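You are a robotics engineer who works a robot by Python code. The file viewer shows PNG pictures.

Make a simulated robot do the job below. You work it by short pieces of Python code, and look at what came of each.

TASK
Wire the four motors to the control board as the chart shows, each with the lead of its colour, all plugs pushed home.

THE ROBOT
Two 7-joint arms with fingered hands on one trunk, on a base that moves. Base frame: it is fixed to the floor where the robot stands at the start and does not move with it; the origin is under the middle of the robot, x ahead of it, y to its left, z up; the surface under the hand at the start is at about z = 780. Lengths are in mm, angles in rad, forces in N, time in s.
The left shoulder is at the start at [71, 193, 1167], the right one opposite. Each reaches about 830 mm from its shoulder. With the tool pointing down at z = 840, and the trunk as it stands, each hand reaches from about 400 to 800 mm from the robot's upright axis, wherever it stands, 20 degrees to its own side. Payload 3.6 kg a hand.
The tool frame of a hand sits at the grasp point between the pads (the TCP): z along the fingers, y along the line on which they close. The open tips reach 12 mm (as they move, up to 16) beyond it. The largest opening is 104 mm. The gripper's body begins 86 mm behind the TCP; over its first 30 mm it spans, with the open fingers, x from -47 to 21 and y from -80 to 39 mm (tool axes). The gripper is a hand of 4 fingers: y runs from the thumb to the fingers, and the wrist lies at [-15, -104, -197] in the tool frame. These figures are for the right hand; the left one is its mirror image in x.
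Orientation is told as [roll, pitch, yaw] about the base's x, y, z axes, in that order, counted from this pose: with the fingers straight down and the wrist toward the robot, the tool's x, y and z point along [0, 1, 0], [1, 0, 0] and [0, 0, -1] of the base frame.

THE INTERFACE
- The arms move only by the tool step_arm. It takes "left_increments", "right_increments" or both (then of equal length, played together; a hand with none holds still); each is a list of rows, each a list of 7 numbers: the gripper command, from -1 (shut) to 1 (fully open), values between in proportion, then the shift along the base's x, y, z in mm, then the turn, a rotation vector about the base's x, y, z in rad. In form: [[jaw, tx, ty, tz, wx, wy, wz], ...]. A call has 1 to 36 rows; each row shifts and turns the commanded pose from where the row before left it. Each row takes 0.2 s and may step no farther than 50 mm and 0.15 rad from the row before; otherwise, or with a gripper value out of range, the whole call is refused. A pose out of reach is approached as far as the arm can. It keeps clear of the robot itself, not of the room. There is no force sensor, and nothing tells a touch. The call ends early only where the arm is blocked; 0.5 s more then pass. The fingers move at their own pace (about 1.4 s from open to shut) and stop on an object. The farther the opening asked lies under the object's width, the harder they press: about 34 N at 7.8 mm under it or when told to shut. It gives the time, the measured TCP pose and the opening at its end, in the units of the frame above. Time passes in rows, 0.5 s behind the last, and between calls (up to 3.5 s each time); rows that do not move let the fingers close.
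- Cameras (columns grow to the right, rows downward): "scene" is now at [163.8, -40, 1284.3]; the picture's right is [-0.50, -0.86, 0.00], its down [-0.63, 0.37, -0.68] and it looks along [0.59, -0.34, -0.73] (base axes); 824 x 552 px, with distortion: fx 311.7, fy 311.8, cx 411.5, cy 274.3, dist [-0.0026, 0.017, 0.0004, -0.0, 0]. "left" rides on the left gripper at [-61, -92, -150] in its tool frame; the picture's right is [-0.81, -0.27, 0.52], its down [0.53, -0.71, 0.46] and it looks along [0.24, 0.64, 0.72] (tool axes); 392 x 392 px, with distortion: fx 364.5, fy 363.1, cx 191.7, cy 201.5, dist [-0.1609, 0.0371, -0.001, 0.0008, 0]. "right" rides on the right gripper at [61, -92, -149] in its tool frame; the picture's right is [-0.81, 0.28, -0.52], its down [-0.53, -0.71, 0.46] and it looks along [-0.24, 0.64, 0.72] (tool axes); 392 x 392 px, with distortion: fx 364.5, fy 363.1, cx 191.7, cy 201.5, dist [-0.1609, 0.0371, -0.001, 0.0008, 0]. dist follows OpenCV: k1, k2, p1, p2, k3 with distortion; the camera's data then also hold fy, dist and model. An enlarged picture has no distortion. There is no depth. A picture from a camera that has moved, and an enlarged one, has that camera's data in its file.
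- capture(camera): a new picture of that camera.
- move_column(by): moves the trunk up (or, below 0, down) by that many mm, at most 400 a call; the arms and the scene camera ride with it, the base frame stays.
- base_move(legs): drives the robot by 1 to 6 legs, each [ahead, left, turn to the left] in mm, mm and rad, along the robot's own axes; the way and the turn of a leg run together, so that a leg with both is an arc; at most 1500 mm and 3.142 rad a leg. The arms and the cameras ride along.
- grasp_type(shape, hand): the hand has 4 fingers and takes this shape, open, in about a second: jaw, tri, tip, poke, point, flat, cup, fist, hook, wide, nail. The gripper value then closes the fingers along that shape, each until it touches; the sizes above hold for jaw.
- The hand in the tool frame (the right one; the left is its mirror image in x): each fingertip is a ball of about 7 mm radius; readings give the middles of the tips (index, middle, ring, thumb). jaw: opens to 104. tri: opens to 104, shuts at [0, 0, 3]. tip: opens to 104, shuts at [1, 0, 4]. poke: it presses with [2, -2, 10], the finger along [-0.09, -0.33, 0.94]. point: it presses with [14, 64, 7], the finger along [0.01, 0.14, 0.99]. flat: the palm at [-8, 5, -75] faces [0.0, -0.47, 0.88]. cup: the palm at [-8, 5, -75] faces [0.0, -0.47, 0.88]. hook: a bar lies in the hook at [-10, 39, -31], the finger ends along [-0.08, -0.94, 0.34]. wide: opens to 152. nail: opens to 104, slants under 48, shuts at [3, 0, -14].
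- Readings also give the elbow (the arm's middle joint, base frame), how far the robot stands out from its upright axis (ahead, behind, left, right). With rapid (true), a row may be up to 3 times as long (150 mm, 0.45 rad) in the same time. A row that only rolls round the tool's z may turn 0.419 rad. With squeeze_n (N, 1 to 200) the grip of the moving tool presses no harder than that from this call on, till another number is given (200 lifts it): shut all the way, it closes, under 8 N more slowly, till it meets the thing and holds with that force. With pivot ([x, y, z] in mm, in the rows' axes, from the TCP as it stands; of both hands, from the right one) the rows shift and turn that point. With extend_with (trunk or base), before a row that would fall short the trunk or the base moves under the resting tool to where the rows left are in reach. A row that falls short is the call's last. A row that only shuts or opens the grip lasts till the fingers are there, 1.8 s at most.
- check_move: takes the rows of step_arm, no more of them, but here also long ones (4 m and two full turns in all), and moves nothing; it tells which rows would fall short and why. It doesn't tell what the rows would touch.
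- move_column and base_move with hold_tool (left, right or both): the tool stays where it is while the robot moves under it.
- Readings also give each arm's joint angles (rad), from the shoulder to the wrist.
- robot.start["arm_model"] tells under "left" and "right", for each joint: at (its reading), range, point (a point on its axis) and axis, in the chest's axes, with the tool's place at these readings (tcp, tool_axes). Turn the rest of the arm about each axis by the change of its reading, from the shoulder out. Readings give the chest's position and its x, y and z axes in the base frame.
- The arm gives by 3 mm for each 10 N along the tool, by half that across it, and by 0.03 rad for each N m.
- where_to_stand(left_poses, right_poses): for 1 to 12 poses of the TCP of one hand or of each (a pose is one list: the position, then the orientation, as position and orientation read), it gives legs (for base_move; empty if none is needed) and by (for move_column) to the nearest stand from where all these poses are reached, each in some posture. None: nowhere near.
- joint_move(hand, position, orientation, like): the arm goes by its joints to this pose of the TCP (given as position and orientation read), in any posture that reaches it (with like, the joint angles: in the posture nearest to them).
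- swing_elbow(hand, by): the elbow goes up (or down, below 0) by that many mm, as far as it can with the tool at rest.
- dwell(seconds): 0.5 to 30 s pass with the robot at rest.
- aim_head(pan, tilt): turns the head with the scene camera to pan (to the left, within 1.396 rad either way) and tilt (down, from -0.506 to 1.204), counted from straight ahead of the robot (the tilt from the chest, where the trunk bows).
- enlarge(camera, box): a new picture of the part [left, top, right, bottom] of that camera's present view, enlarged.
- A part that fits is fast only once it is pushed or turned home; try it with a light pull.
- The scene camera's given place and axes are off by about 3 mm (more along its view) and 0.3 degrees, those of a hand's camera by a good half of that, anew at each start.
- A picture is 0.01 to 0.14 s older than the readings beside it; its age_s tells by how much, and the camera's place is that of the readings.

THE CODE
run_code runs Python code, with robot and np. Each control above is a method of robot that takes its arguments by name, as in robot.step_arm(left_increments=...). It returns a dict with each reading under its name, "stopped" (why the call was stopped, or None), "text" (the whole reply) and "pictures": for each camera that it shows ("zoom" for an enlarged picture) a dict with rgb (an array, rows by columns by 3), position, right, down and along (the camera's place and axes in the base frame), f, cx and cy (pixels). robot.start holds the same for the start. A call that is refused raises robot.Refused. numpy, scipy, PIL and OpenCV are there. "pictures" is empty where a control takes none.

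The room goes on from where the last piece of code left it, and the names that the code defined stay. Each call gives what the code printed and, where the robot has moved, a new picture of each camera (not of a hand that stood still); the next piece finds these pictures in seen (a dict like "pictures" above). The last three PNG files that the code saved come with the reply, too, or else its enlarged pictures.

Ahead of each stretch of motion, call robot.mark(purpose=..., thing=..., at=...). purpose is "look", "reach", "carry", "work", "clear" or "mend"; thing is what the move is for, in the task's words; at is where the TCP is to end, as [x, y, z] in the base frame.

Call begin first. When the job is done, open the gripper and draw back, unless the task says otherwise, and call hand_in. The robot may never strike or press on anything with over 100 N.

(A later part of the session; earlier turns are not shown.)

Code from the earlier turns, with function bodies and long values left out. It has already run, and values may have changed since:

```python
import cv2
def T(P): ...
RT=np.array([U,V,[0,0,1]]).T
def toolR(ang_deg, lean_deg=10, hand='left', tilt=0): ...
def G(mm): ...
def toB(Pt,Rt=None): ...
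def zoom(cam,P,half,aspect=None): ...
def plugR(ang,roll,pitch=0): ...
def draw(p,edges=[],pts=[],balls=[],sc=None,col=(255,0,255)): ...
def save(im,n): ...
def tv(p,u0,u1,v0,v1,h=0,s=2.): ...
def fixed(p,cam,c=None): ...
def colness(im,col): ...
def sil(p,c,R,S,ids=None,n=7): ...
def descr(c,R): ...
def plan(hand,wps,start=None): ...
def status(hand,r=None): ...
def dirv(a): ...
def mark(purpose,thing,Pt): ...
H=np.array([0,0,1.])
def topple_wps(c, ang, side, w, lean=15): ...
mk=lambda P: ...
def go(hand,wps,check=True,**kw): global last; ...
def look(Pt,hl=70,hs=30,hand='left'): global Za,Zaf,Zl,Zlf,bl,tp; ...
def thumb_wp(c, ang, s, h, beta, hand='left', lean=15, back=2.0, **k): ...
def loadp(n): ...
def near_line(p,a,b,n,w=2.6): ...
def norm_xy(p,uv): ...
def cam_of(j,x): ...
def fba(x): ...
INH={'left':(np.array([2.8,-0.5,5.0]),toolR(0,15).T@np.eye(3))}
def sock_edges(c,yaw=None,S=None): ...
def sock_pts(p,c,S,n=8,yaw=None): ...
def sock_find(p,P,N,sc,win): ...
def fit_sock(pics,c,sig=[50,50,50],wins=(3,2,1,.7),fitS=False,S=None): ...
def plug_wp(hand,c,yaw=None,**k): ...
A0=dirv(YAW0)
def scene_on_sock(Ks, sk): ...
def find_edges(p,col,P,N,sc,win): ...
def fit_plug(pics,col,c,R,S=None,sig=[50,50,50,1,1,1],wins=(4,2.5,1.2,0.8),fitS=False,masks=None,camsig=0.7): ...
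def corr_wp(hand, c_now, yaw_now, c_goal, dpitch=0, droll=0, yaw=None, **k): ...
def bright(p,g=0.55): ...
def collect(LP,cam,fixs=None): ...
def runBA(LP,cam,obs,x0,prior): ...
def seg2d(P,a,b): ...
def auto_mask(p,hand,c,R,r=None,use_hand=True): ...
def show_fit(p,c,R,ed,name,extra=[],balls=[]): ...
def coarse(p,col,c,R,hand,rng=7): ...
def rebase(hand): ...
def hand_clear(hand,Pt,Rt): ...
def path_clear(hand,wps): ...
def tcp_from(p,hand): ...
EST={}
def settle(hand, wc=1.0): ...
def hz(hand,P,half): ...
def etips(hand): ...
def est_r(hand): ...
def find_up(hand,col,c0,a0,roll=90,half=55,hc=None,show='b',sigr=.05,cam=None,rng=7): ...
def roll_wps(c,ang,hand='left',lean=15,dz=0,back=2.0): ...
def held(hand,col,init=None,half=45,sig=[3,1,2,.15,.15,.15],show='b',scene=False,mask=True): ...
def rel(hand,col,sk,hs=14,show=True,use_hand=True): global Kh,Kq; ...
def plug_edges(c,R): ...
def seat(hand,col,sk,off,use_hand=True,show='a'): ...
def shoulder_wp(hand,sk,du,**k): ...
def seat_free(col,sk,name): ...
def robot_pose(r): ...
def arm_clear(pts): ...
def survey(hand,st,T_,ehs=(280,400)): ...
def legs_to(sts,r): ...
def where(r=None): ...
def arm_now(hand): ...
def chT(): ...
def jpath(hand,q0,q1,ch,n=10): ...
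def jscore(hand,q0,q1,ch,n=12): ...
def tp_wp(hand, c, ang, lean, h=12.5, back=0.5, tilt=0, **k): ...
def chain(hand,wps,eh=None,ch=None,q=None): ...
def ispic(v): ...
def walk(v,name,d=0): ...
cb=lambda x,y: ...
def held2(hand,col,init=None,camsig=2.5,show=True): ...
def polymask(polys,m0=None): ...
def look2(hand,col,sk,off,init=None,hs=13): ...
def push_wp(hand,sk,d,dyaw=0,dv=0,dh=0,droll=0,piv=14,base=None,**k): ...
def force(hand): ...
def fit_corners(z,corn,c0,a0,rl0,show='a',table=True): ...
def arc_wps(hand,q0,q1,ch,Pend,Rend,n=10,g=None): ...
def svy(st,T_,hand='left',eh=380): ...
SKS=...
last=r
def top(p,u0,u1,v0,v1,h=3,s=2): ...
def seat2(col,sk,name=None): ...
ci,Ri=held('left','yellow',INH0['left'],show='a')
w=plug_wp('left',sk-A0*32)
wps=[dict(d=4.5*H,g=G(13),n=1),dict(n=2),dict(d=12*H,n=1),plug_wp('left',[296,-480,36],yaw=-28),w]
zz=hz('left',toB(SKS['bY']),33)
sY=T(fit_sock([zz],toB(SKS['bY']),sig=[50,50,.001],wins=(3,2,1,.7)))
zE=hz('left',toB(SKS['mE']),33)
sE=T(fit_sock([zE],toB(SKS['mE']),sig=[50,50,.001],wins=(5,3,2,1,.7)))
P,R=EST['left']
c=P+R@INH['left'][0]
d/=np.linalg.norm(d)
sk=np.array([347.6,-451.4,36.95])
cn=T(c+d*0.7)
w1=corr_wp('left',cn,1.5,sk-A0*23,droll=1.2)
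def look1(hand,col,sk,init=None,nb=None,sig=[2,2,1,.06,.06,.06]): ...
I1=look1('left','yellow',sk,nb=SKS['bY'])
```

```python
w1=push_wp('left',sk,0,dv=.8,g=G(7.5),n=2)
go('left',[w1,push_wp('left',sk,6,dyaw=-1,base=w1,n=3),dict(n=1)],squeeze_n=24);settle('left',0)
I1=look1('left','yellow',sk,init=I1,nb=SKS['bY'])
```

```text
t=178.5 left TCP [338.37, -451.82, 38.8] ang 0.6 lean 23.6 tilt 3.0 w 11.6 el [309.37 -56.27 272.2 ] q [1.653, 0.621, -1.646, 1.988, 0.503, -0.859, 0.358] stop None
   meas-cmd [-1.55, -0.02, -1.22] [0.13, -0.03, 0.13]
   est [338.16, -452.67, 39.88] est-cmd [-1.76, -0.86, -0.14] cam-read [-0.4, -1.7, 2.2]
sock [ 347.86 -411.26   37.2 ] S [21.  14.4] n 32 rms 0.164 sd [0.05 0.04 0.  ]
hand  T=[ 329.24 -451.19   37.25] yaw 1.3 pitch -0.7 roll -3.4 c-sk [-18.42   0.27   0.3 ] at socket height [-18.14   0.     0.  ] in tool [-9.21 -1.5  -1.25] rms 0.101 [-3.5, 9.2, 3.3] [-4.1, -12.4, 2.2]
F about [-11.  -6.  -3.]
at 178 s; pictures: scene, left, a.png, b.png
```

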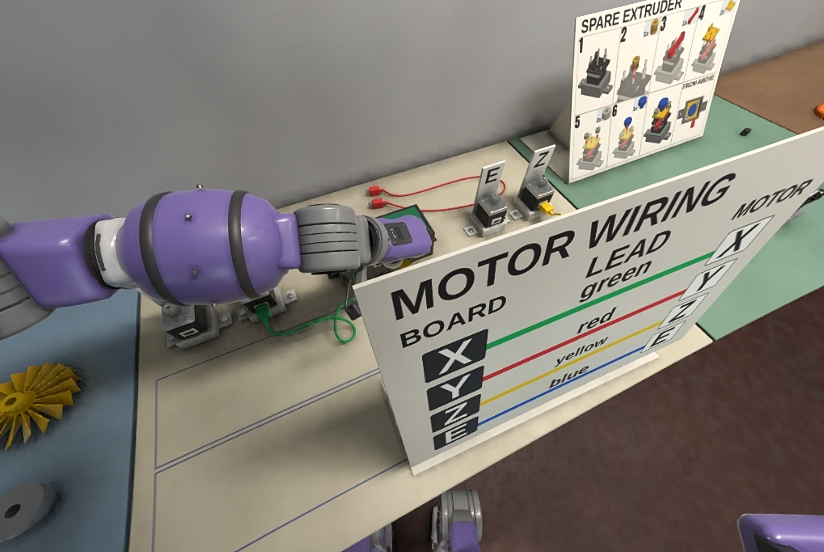

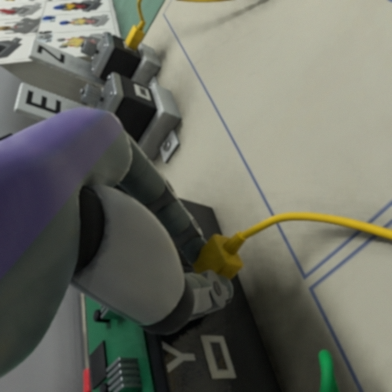

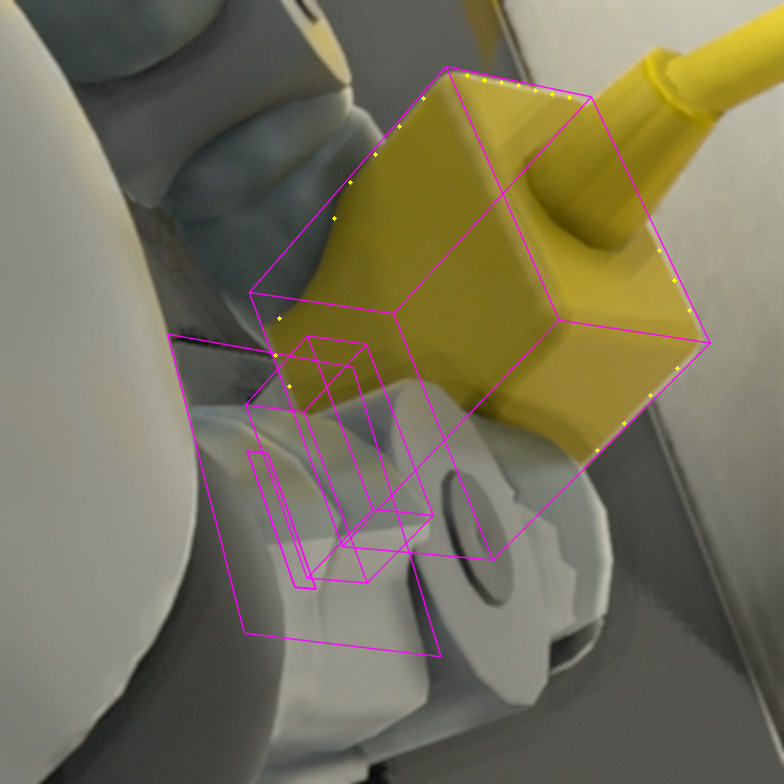

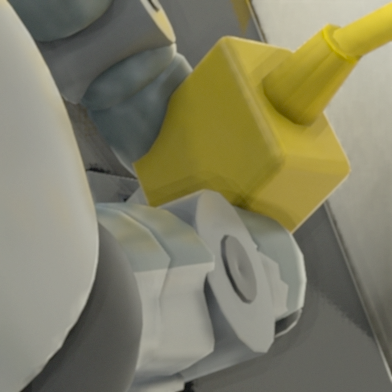

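```python
P,R=EST['left'];c=P+R@I1[0];Rp=R@I1[1];tp=etips('left');zh=hz('left',c+RT@np.array([5,0,0]),40)
print('tips in plug frame',(tp[[0,3]]-c)@Rp)
save(draw(dict(zh,rgb=bright(zh,.55)),plug_edges(c,Rp),balls=[(tp[0],7),(tp[3],7.5)]),'a');save(cv2.resize(bright(zh,.55),None,fx=2,fy=2,interpolation=cv2.INTER_CUBIC),'b')
save(bright(zoom('scene',toB(sk),30),.6),'c');print(last['text'])
```

```text
tips in plug frame [[  6.65 -10.93  -2.04]
 [  6.43  10.69  -1.13]]
time_s: 178.5
left_position: [679.6, -368.1, 818.8]
left_orientation: [0.413, -0.052, -1.665]
left_grip_width: 11.6
left_shape: tip
left_fingertips: [[-3.5, 9.2, 3.3], [8.4, -3.0, -58.4], [24.7, -3.8, -65.5], [-4.1, -12.4, 2.2]]
left_joint angles: [1.653, 0.621, -1.646, 1.988, 0.503, -0.859, 0.358]
left_elbow: [683.2, 28.5, 1052.2]
right_position: [198.4, -677.4, 1060.6]
right_orientation: [-0.002, 0.001, -1.216]
right_grip_width: 27.8
right_shape: tip
right_fingertips: [[-0.3, 20.5, 4.5], [-9.1, -4.6, -47.1], [-25.2, -6.5, -55.1], [-0.3, -20.1, 2.8]]
right_joint angles: [2.489, 2.379, -1.288, 2.428, 1.354, -1.696, 0.66]
right_elbow: [-59.0, -470.8, 1090.7]
left joints allow a turn about the tool's z of: [3.665, -2.618]
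trunk travel left (down, up): [-399.0, 138.0]
robot x, y, heading: [242.4, -139.7, -0.457]
stands out: [522.0, 260.0, 412.0, 554.0]
chest position: [289.8, -166.2, 1174.3]
chest axes: [[0.7875, -0.3926, -0.475], [0.4462, 0.8949, 0.0001], [0.4251, -0.212, 0.88]]
head pan, tilt: [-0.052, 0.998]
at 178 s; pictures: a.png, b.png, c.png
```

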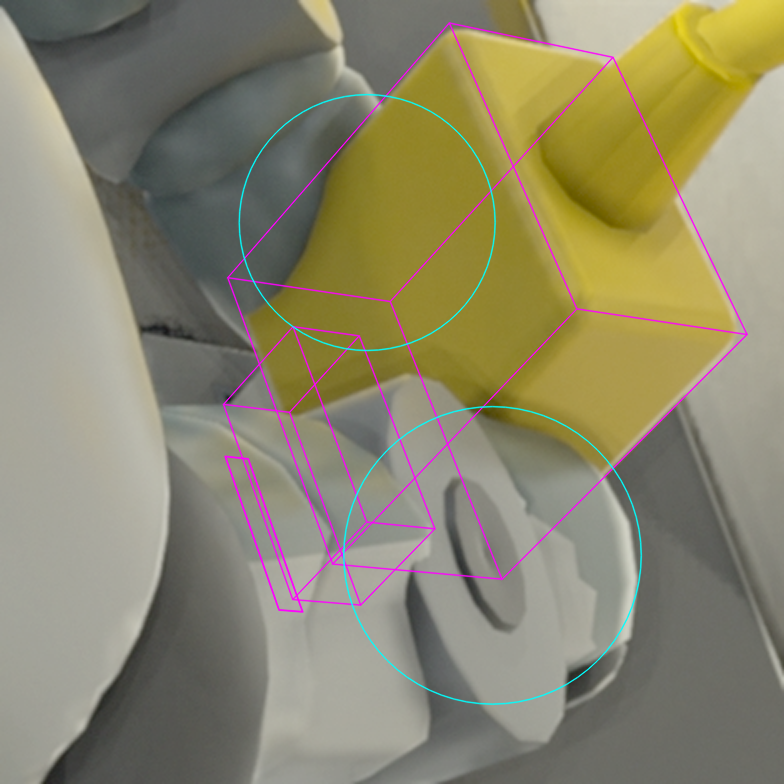

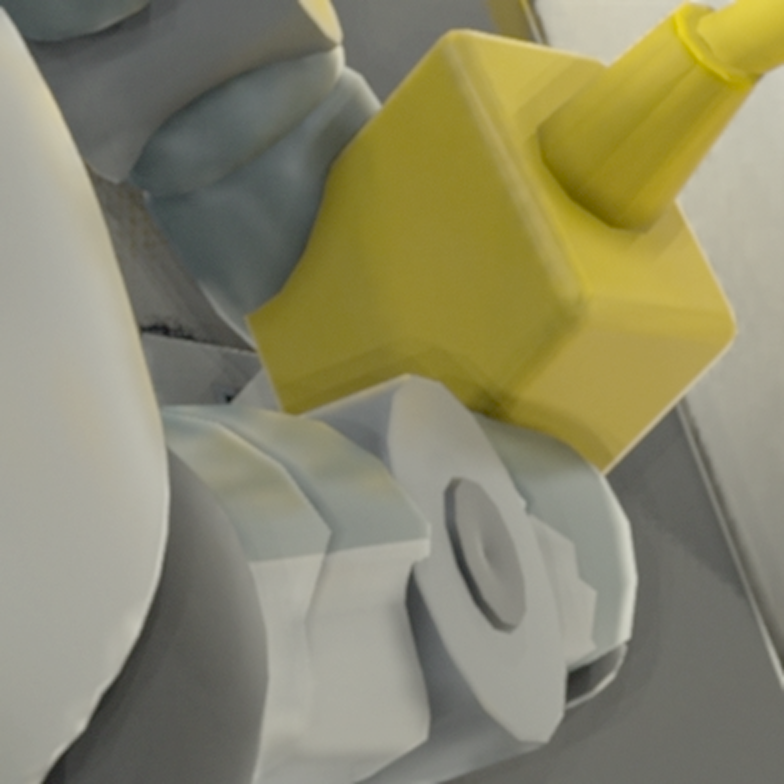

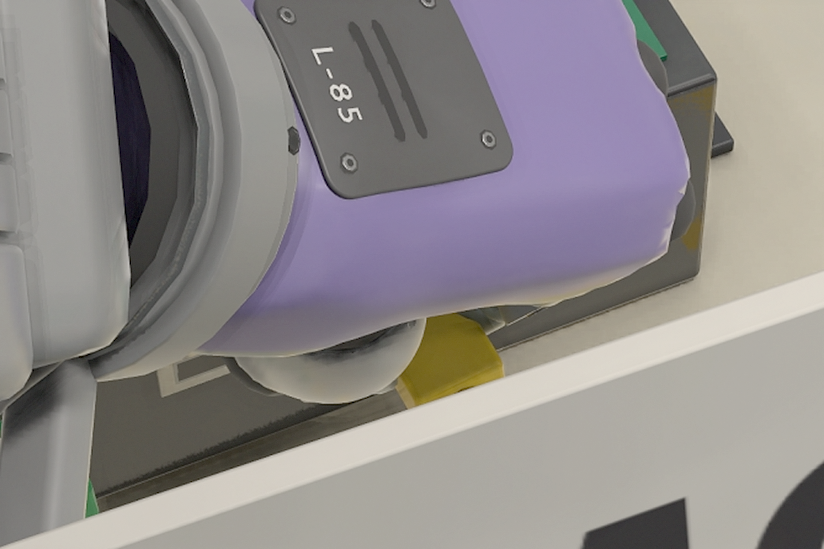

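```python
mark('mend','yellow lead plug into board Z',sk-A0*9+3*H)
b0=push_wp('left',sk,0,droll=3.2,dv=-.6,piv=0)
wps=[dict(b0,n=2)]+[push_wp('left',sk,0,dv=a,dh=b,droll=c_,base=b0,piv=0,n=1) for a,b,c_ in [(0,1.2,1),(0,1.2,1),(0,-1.2,-1),(0,-1.2,-1),(0,0,0)]]+[dict(n=1)]
go('left',wps);settle('left',0)
I1=look1('left','yellow',sk,init=I1,nb=SKS['bY'])
```

```text
t=180.6 left TCP [338.48, -451.92, 38.7] ang -0.9 lean 23.6 tilt 0.1 w 11.4 el [312.92 -66.51 279.6 ] q [1.682, 0.592, -1.656, 1.97, 0.56, -0.902, 0.326] stop None
   meas-cmd [-1.44, 0.66, -1.29] [-0.15, 0.01, -0.1]
   est [337.72, -452.79, 39.67] est-cmd [-2.21, -0.21, -0.32] cam-read [-1.5, -1.7, 1.9]
sock [ 347.13 -411.37   37.2 ] S [21.  14.4] n 32 rms 0.160 sd [0.05 0.04 0.  ]
hand  T=[ 328.92 -449.27   37.5 ] yaw -3.5 pitch -0.4 roll 2.6 c-sk [-18.01   2.3    0.55] at socket height [-17.51   1.87   0.  ] in tool [-8.98 -3.36 -1.56] rms 0.109 [-2.9, 8.8, 3.9] [-2.0, -13.0, 2.1]
F about [-14.  -1.  -4.]
at 181 s; pictures: scene, left, a.png, b.png
```

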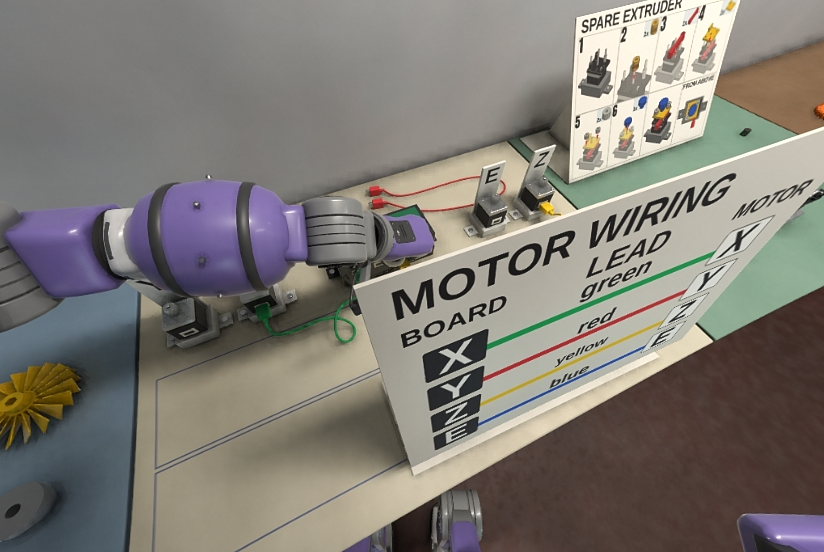

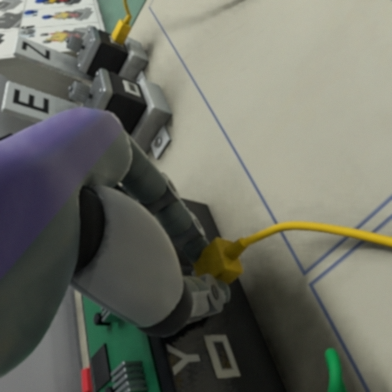

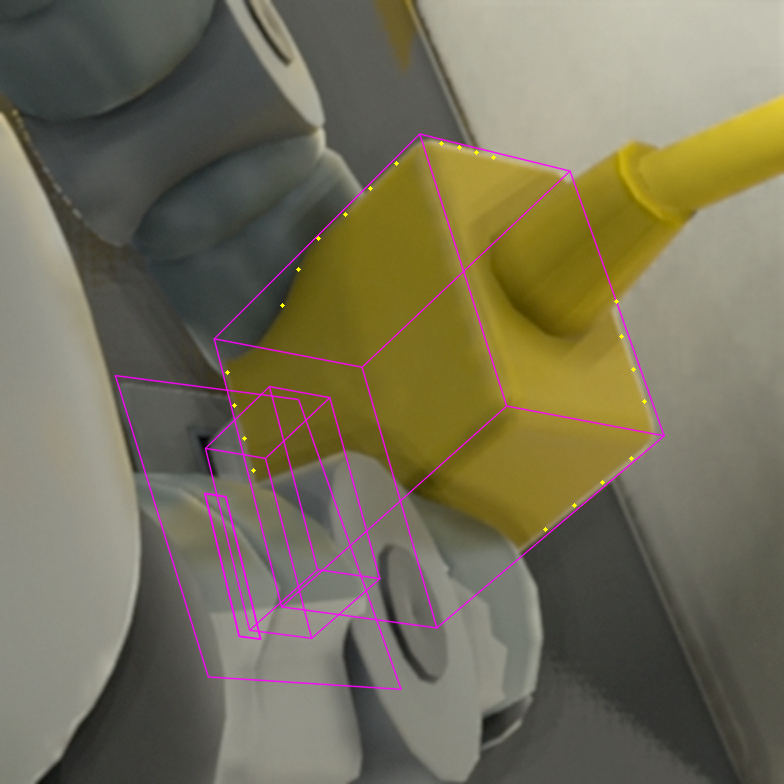

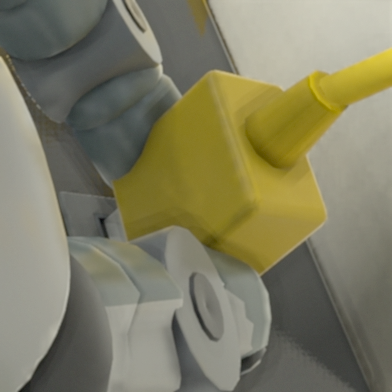

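```python
mark('mend','yellow lead plug, new grip',[303,-451,12])
Rn=toolR(0,19,'left')
wps=[push_wp('left',sk,-12,n=2),dict(p=[312,-453,24],R=Rn,n=2),dict(p=[310,-453,12.3],R=Rn,n=2),dict(n=1)]
go('left',wps);settle('left',0)
I1=look1('left','yellow',np.array([300,-452,8.]),init=(np.array([-6,-1.5,0]),I1[1]))
```

```text
t=182.5 left TCP [309.53, -453.7, 12.6] ang -0.1 lean 19.2 tilt -0.3 w 11.5 el [309.85 -71.88 263.8 ] q [1.628, 0.565, -1.677, 1.963, 0.539, -0.901, 0.391] stop None
   meas-cmd [-0.47, -0.7, 0.3] [0.34, -0.19, 0.06]
   est [309.26, -453.4, 12.91] est-cmd [-0.74, -0.4, 0.61] cam-read [-0.5, 0.6, 0.6]
hand  T=[ 302.93 -451.83   11.25] yaw -2.8 pitch 6.0 roll 3.1 c-sk [2.93 0.17 3.25] at socket height [ 5.54 -2.17  0.  ] in tool [-6.52 -1.57 -0.5 ] rms 0.093 [-0.9, 9.5, 4.6] [-0.6, -11.8, 1.3]
F about [-4. -3.  2.]
at 183 s; pictures: scene, left, a.png, b.png
```

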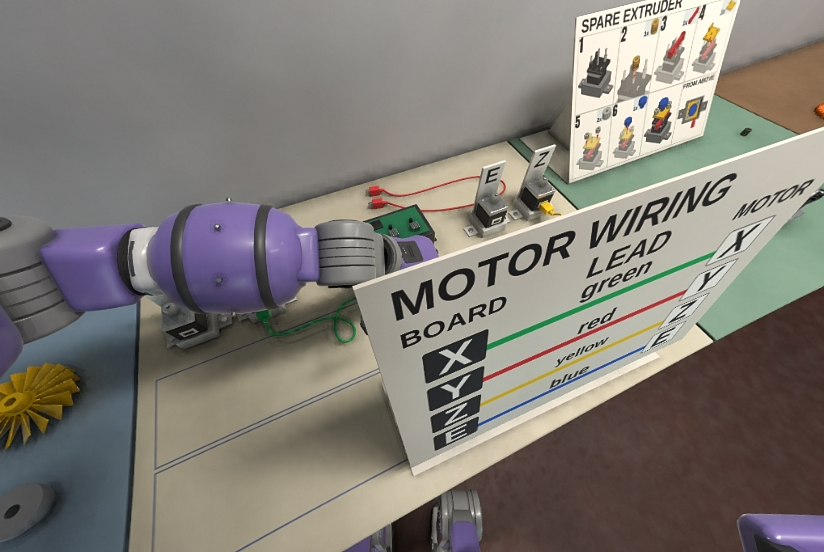

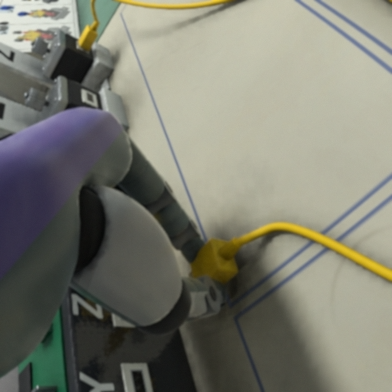

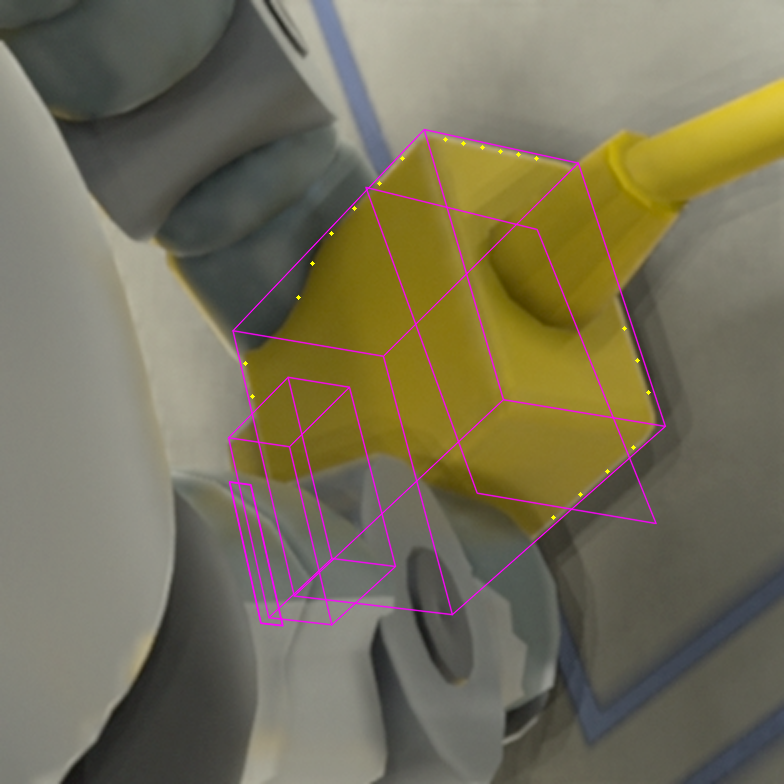

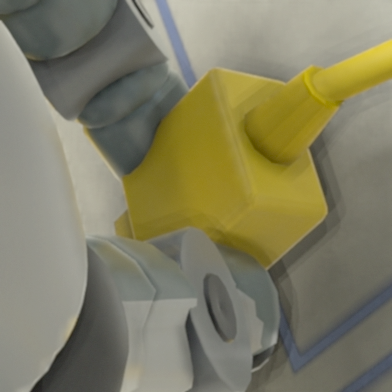

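```python
Rn=toolR(-1,14,'left')
wps=[dict(g=G(19.5),n=2),dict(n=1),dict(p=[301.5,-453,12.6],R=Rn,n=3),dict(n=1)]
go('left',wps,squeeze_n=15);settle('left',0)
I1=look1('left','yellow',np.array([300,-452,8.]),init=(np.array([1.,-1,4]),toolR(-1,14,'left').T@plugR(-2,0,6)),sig=[3,3,1,.1,.1,.1])
```

```text
t=184.9 left TCP [301.69, -453.54, 11.5] ang -1.2 lean 14.1 tilt -0.1 w 18.8 el [309.   -71.25 269.2 ] q [1.651, 0.574, -1.679, 1.941, 0.675, -0.838, 0.337] stop None
   meas-cmd [0.19, -0.54, -1.1] [0.11, -0.1, -0.14]
   est [301.8, -454.07, 12.47] est-cmd [0.3, -1.07, -0.13] cam-read [0.2, -1.1, 1.9]
hand  T=[ 302.87 -454.62    9.28] yaw -9.5 pitch 9.2 roll 12.2 c-sk [ 2.87 -2.62  1.28] at socket height [ 3.76 -3.51  0.  ] in tool [0.28 0.53 3.36] rms 0.123 [0.0, 15.4, 3.9] [-0.8, -17.3, 3.4]
F about [ 2. -7. -0.]
at 185 s; pictures: scene, left, a.png, b.png
```

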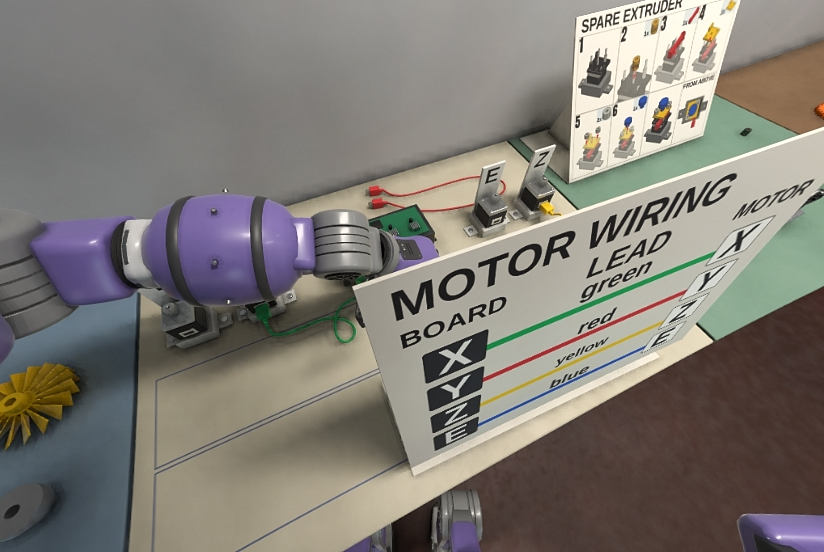

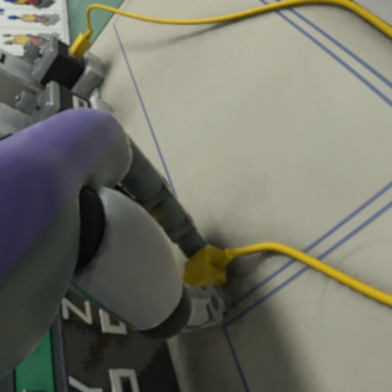

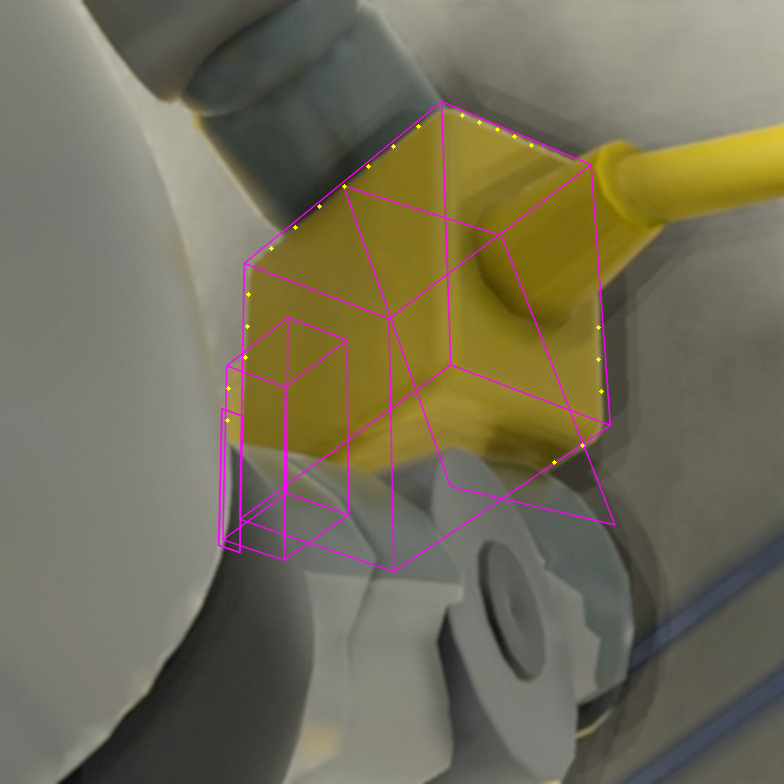

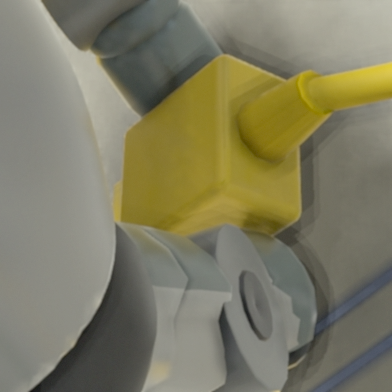

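```python
Rn=toolR(-4,14,'left')
wps=[dict(p=[299.8,-454,12.2],R=Rn,n=1),dict(g=G(13),n=2),dict(n=2),dict(d=10*H,n=1),dict(p=[312,-452.5,40.5],R=toolR(0,21,'left'),n=3),dict(n=1)]
go('left',wps,squeeze_n=18);settle('left')
INH['left']=look1('left','yellow',sk,init=(np.array([2.,-1,3.6]),toolR(0,21,'left').T@plugR(-3,5,1)),sig=[3,3,1,.1,.1,.1],nb=SKS['bY'])
```

```text
t=187.5 left TCP [311.69, -453.22, 41.0] ang -0.1 lean 21.4 tilt -0.3 w 16.1 el [313.28 -72.   275.9 ] q [1.67, 0.578, -1.655, 2.03, 0.553, -0.969, 0.391] stop None
   meas-cmd [-0.31, -0.72, 0.5] [0.29, -0.43, 0.06]
   est [311.68, -452.66, 41.29] est-cmd [-0.32, -0.16, 0.79] cam-read [-0.3, 1.0, 1.4]
sock [ 348.32 -411.28   37.2 ] S [21.  14.4] n 22 rms 0.058 sd [0.05 0.04 0.  ]
hand  T=[ 311.59 -452.88   39.21] yaw -3.1 pitch 2.3 roll 8.1 c-sk [-36.53  -1.4    2.26] at socket height [-34.47  -3.12  -0.  ] in tool [-0.84  0.23  1.91] rms 0.088 [-1.1, 13.3, 3.0] [-0.7, -13.7, 3.1]
F about [0. 0. 0.]
at 188 s; pictures: scene, left, a.png, b.png
```

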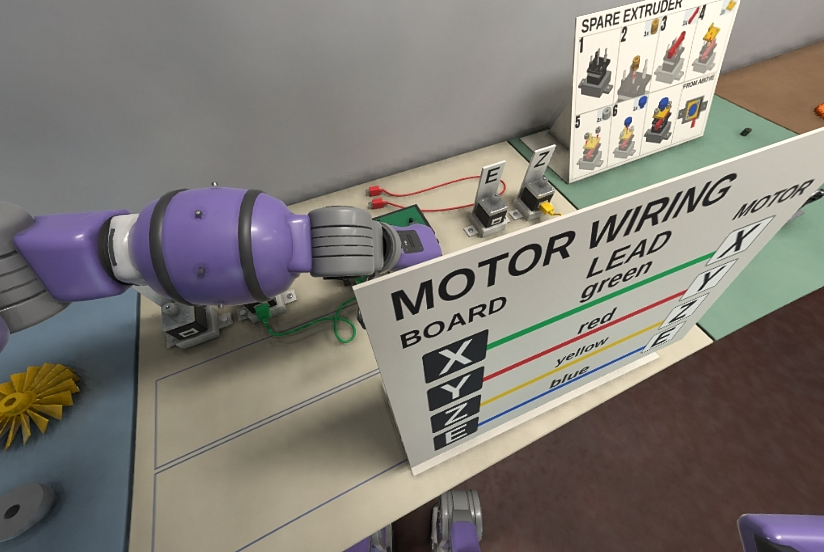

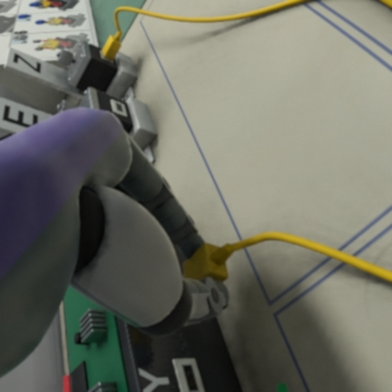

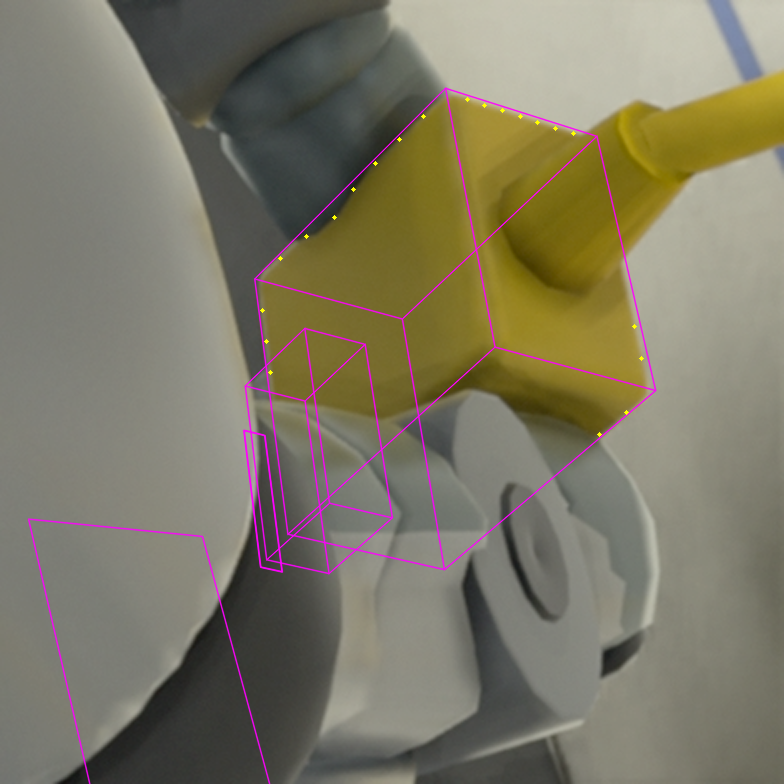

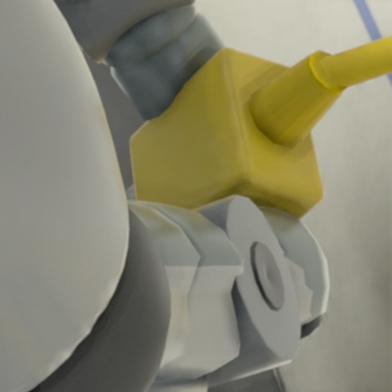

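```python
mark('carry','yellow lead plug to board Z',sk-A0*26+3*H)
w=plug_wp('left',sk-A0*27)
go('left',[dict(g=G(7),n=1),dict(n=1),dict(w,n=3),dict(n=1)],squeeze_n=27);settle('left')
INH['left']=look1('left','yellow',sk,sig=[2,2,1,.1,.1,.1],nb=SKS['bY']);print(last['left_fingertips'])
```

```text
t=189.2 left TCP [319.5, -450.57, 37.9] ang 5.9 lean 23.0 tilt 7.8 w 11.8 el [301.08 -45.82 258.3 ] q [1.576, 0.648, -1.628, 2.059, 0.325, -0.876, 0.511] stop None
   meas-cmd [-1.1, 0.06, -1.09] [0.23, -0.17, -0.05]
   est [320.08, -450.72, 38.53] est-cmd [-0.52, -0.09, -0.46] cam-read [0.6, -0.4, 0.8]
sock [ 347.58 -411.03   37.2 ] S [21.  14.4] n 32 rms 0.044 sd [0.04 0.03 0.  ]
hand  T=[ 319.73 -451.05   37.07] yaw -4.1 pitch -0.9 roll 2.2 c-sk [-27.65   0.18   0.12] at socket height [-27.52   0.07   0.  ] in tool [-0.93  0.11  1.23] rms 0.109 [-2.2, 13.4, 3.8] [0.3, -13.5, 1.6]
F about [0. 0. 0.]
[[-2.2, 13.4, 3.8], [7.9, -2.7, -58.9], [24.9, -3.1, -65.9], [0.3, -13.5, 1.6]]
at 189 s; pictures: scene, left, a.png, b.png
```

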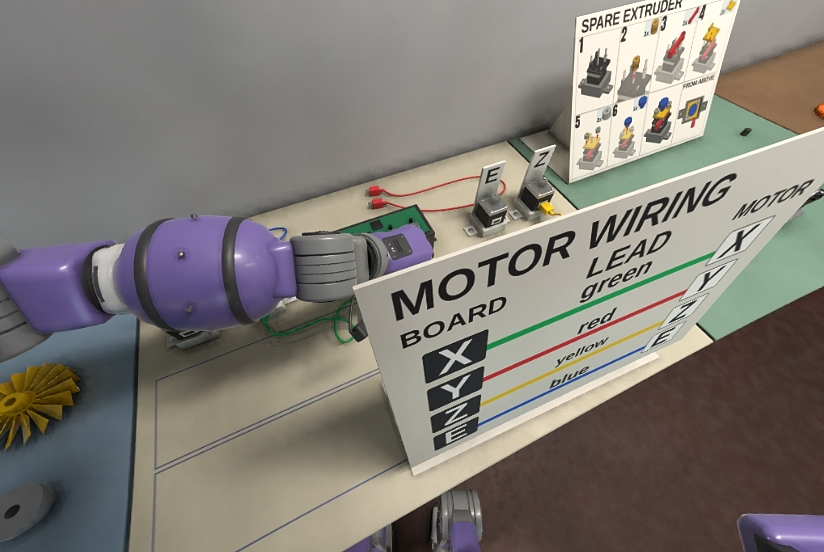

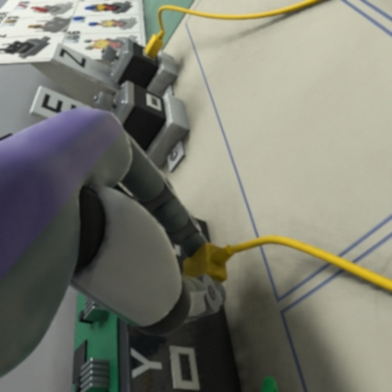

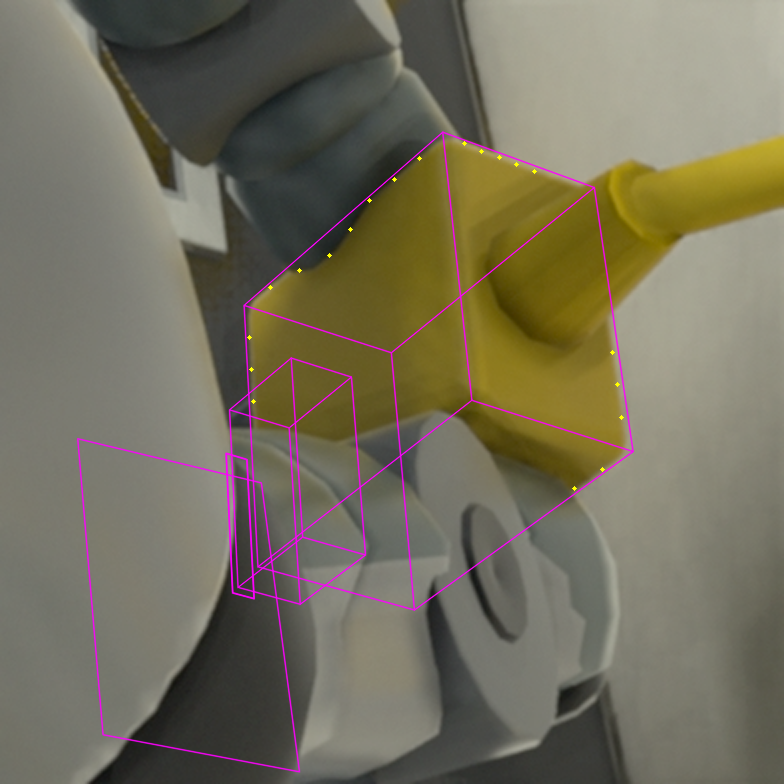

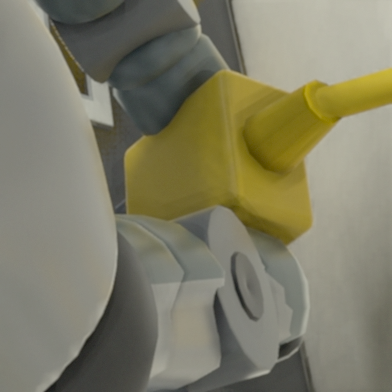

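```python
P,R=EST['left'];cn=T(P+R@INH['left'][0]);skx=sk+np.array([-0.2,0.2,0])
mark('work','yellow lead plug into board Z',sk-A0*10+2*H)
w1=corr_wp('left',cn,-4.1,skx-A0*23+np.array([0,0.5,-0.2]),droll=1.2,yaw=-2)
go('left',[dict(w1,n=2),push_wp('left',sk,4,base=w1,n=1),push_wp('left',sk,13,dyaw=-1.5,base=w1,n=3),dict(n=1)]);settle('left',0)
I1=look1('left','yellow',sk,init=(INH['left'][0]+[-3,0,-1],INH['left'][1]),nb=SKS['bY']);print(last['left_fingertips'])
```

```text
t=190.7 left TCP [332.23, -451.63, 37.7] ang 6.9 lean 22.1 tilt 9.2 w 11.9 el [302.9  -39.85 260.4 ] q [1.576, 0.665, -1.616, 2.023, 0.344, -0.813, 0.503] stop None
   meas-cmd [-5.55, -1.62, -0.51] [-0.09, 0.62, -0.23]
   est [333.09, -451.37, 37.94] est-cmd [-4.69, -1.37, -0.26] cam-read [1.7, 0.5, 0.5]
sock [ 347.33 -410.9    37.2 ] S [21.  14.4] n 32 rms 0.161 sd [0.06 0.04 0.  ]
hand  T=[ 329.66 -450.83   36.5 ] yaw 1.6 pitch -3.9 roll -1.3 c-sk [-17.47   0.27  -0.45] at socket height [-17.98   0.73   0.  ] in tool [-3.64 -0.95 -0.09] rms 0.112 [-0.9, 11.7, 3.9] [-2.0, -12.1, 3.1]
F about [-29. -10.  -6.]
[[-0.9, 11.7, 3.9], [7.9, -2.7, -58.9], [24.9, -3.1, -65.9], [-2.0, -12.1, 3.1]]
at 191 s; pictures: scene, left, a.png, b.png
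```

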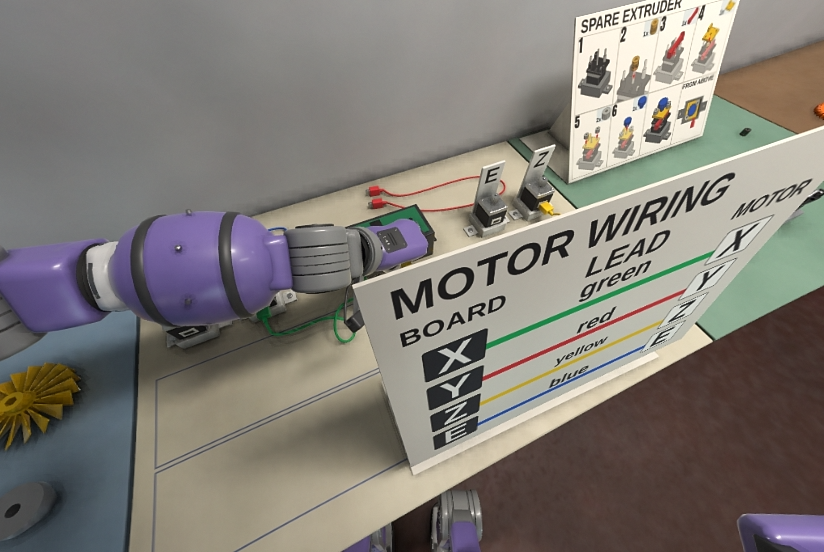

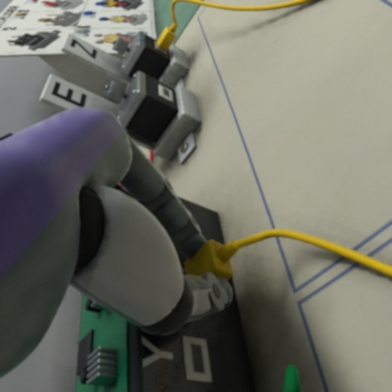

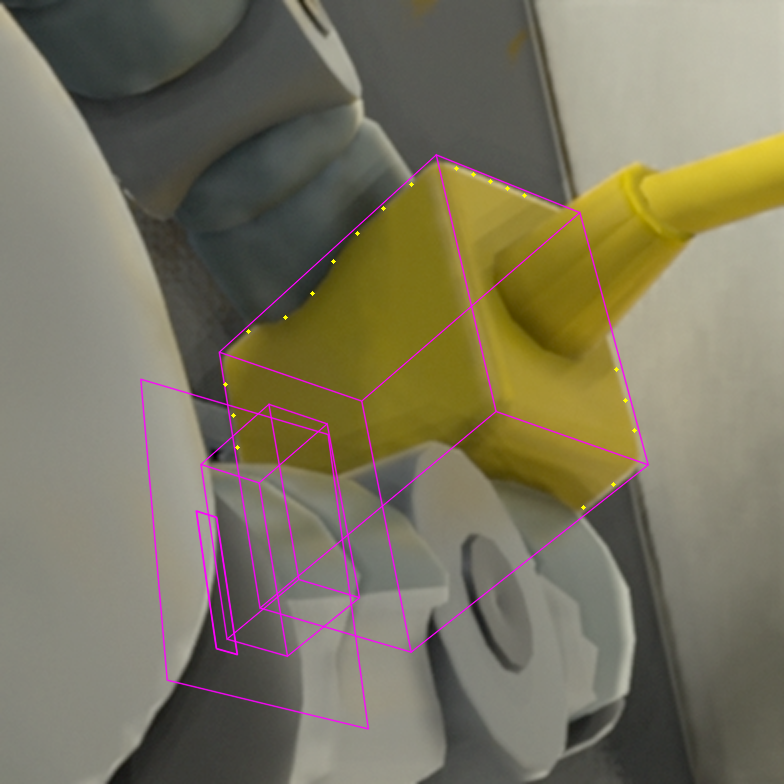

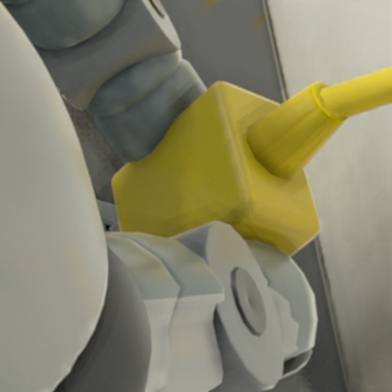

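```python
b0=push_wp('left',sk,1.5,dv=-1.6,dh=-1.0,dyaw=-1.5,droll=1,piv=8)
go('left',[dict(b0,n=2),dict(n=1)]);settle('left',0)
I1=look1('left','yellow',sk,init=I1,nb=SKS['bY']);print(last['left_fingertips'])
```

```text
t=191.4 left TCP [333.54, -451.62, 37.6] ang 5.3 lean 22.4 tilt 8.3 w 11.9 el [300.48 -43.36 263.7 ] q [1.595, 0.66, -1.63, 2.012, 0.379, -0.801, 0.471] stop None
   meas-cmd [-5.78, -0.03, 0.37] [-0.16, 0.46, 0.11]
   est [333.41, -451.83, 37.93] est-cmd [-5.91, -0.23, 0.7] cam-read [-0.3, -0.4, 0.7]
sock [ 347.4  -410.99   37.2 ] S [21.  14.4] n 32 rms 0.147 sd [0.06 0.04 0.  ]
hand  T=[ 329.43 -450.91   36.5 ] yaw 3.4 pitch -5.7 roll -0.5 c-sk [-17.77   0.28  -0.45] at socket height [-18.26   0.73   0.  ] in tool [-4.13 -1.24 -0.35] rms 0.110 [-0.9, 11.7, 3.9] [-2.0, -12.1, 3.1]
F about [-35.  -3.  -4.]
[[-0.9, 11.7, 3.9], [7.9, -2.7, -58.9], [24.9, -3.1, -65.9], [-2.0, -12.1, 3.1]]
at 191 s; pictures: scene, a.png, b.png
```

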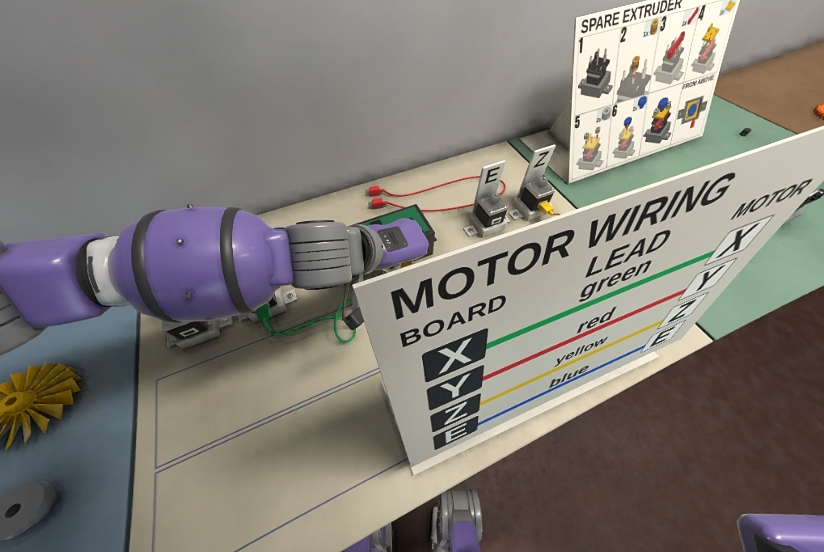

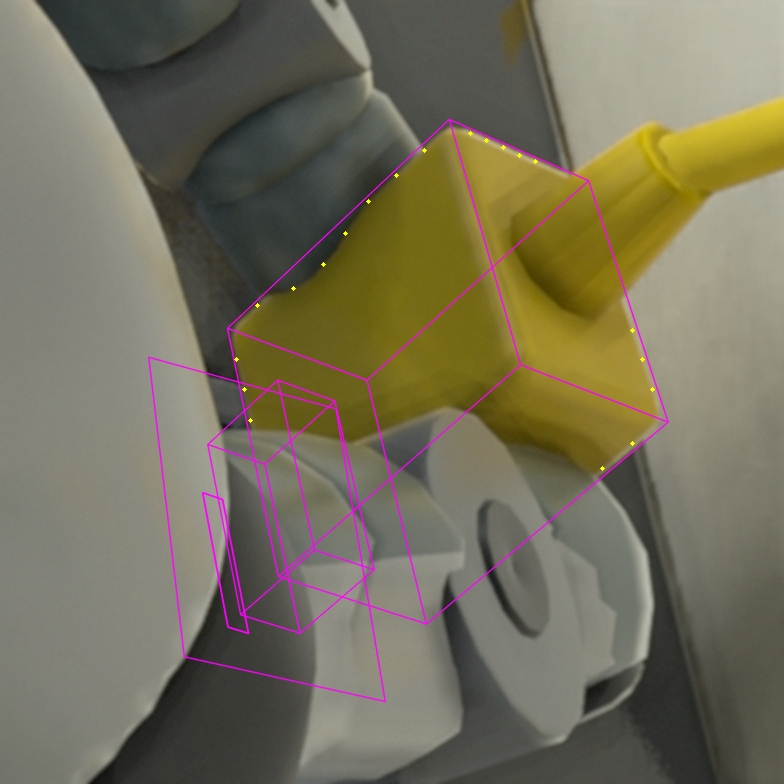

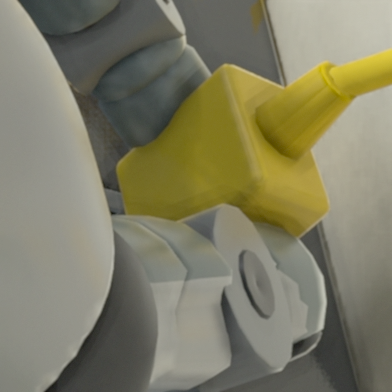

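```python
b0=push_wp('left',sk,-0.5,dh=2.8,dyaw=-2.5,piv=0)
go('left',[dict(b0,n=3),dict(n=1)]);settle('left',0)
I1=look1('left','yellow',sk,init=I1,nb=SKS['bY']);print(last['left_fingertips'])
```

```text
t=192.3 left TCP [333.49, -452.23, 40.0] ang 2.6 lean 22.2 tilt 8.4 w 12.5 el [306.19 -38.37 267.1 ] q [1.62, 0.672, -1.648, 2.005, 0.424, -0.75, 0.422] stop None
   meas-cmd [-5.33, -1.0, -0.03] [-0.19, 0.69, -0.17]
   est [333.58, -452.22, 39.96] est-cmd [-5.24, -0.99, -0.07] cam-read [0.2, 0.0, -0.1]
sock [ 348.21 -411.75   37.2 ] S [21.  14.4] n 32 rms 0.132 sd [0.06 0.04 0.  ]
hand  T=[ 330.09 -451.25   38.68] yaw 3.4 pitch -1.0 roll -1.8 c-sk [-17.92   0.7    1.73] at socket height [-16.11  -1.13   0.  ] in tool [-3.67 -1.09 -0.28] rms 0.113 [-1.5, 12.1, 2.3] [-2.0, -12.1, 3.1]
F about [-33.  -7.  -6.]
[[-1.5, 12.1, 2.3], [7.9, -2.7, -58.9], [24.9, -3.1, -65.9], [-2.0, -12.1, 3.1]]
at 192 s; pictures: scene, a.png, b.png
```

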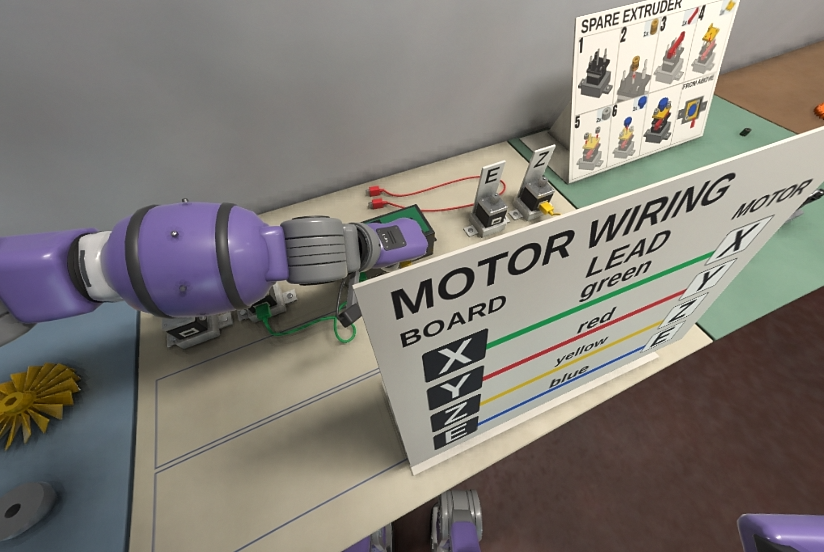

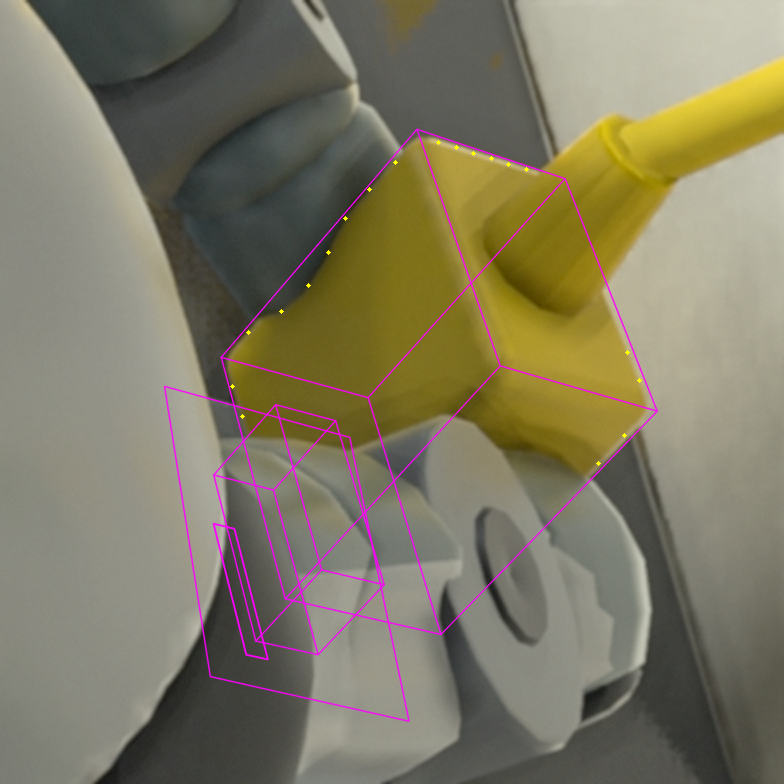

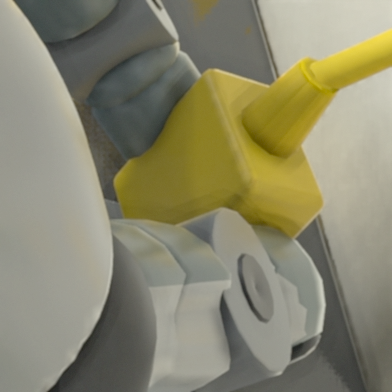

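```python
b0=push_wp('left',sk,1.5,dv=-1.0,dh=-0.5,dyaw=-1.5,droll=2.5,piv=0)
wps=[dict(b0,n=2),push_wp('left',sk,1.0,droll=-3.5,base=b0,piv=0,n=2),push_wp('left',sk,1.5,droll=-.5,base=b0,piv=0,n=1),dict(n=1)]
go('left',wps);settle('left',0)
I1=look1('left','yellow',sk,init=I1,nb=SKS['bY']);print(last['left_fingertips'])
```

```text
t=193.7 left TCP [334.36, -450.65, 39.6] ang 0.3 lean 22.1 tilt 6.2 w 13.0 el [308.93 -42.46 274.3 ] q [1.658, 0.658, -1.67, 1.984, 0.496, -0.745, 0.372] stop None
   meas-cmd [-7.46, 1.49, 0.06] [-0.05, 0.87, -0.04]
   est [334.98, -451.13, 38.89] est-cmd [-6.84, 1.0, -0.65] cam-read [1.2, -1.0, -1.4]
sock [ 347.88 -410.17   37.2 ] S [21.  14.4] n 32 rms 0.138 sd [0.05 0.04 0.  ]
hand  T=[ 330.72 -449.48   37.65] yaw 2.4 pitch -2.9 roll -0.6 c-sk [-16.96   0.89   0.7 ] at socket height [-16.29   0.19   0.  ] in tool [-4.4  -1.61 -0.64] rms 0.115 [-1.5, 12.1, 2.3] [-3.5, -14.0, 2.5]
F about [-43.   6. -11.]
[[-1.5, 12.1, 2.3], [7.9, -2.7, -58.9], [24.9, -3.1, -65.9], [-3.5, -14.0, 2.5]]
at 194 s; pictures: scene, a.png, b.png
```

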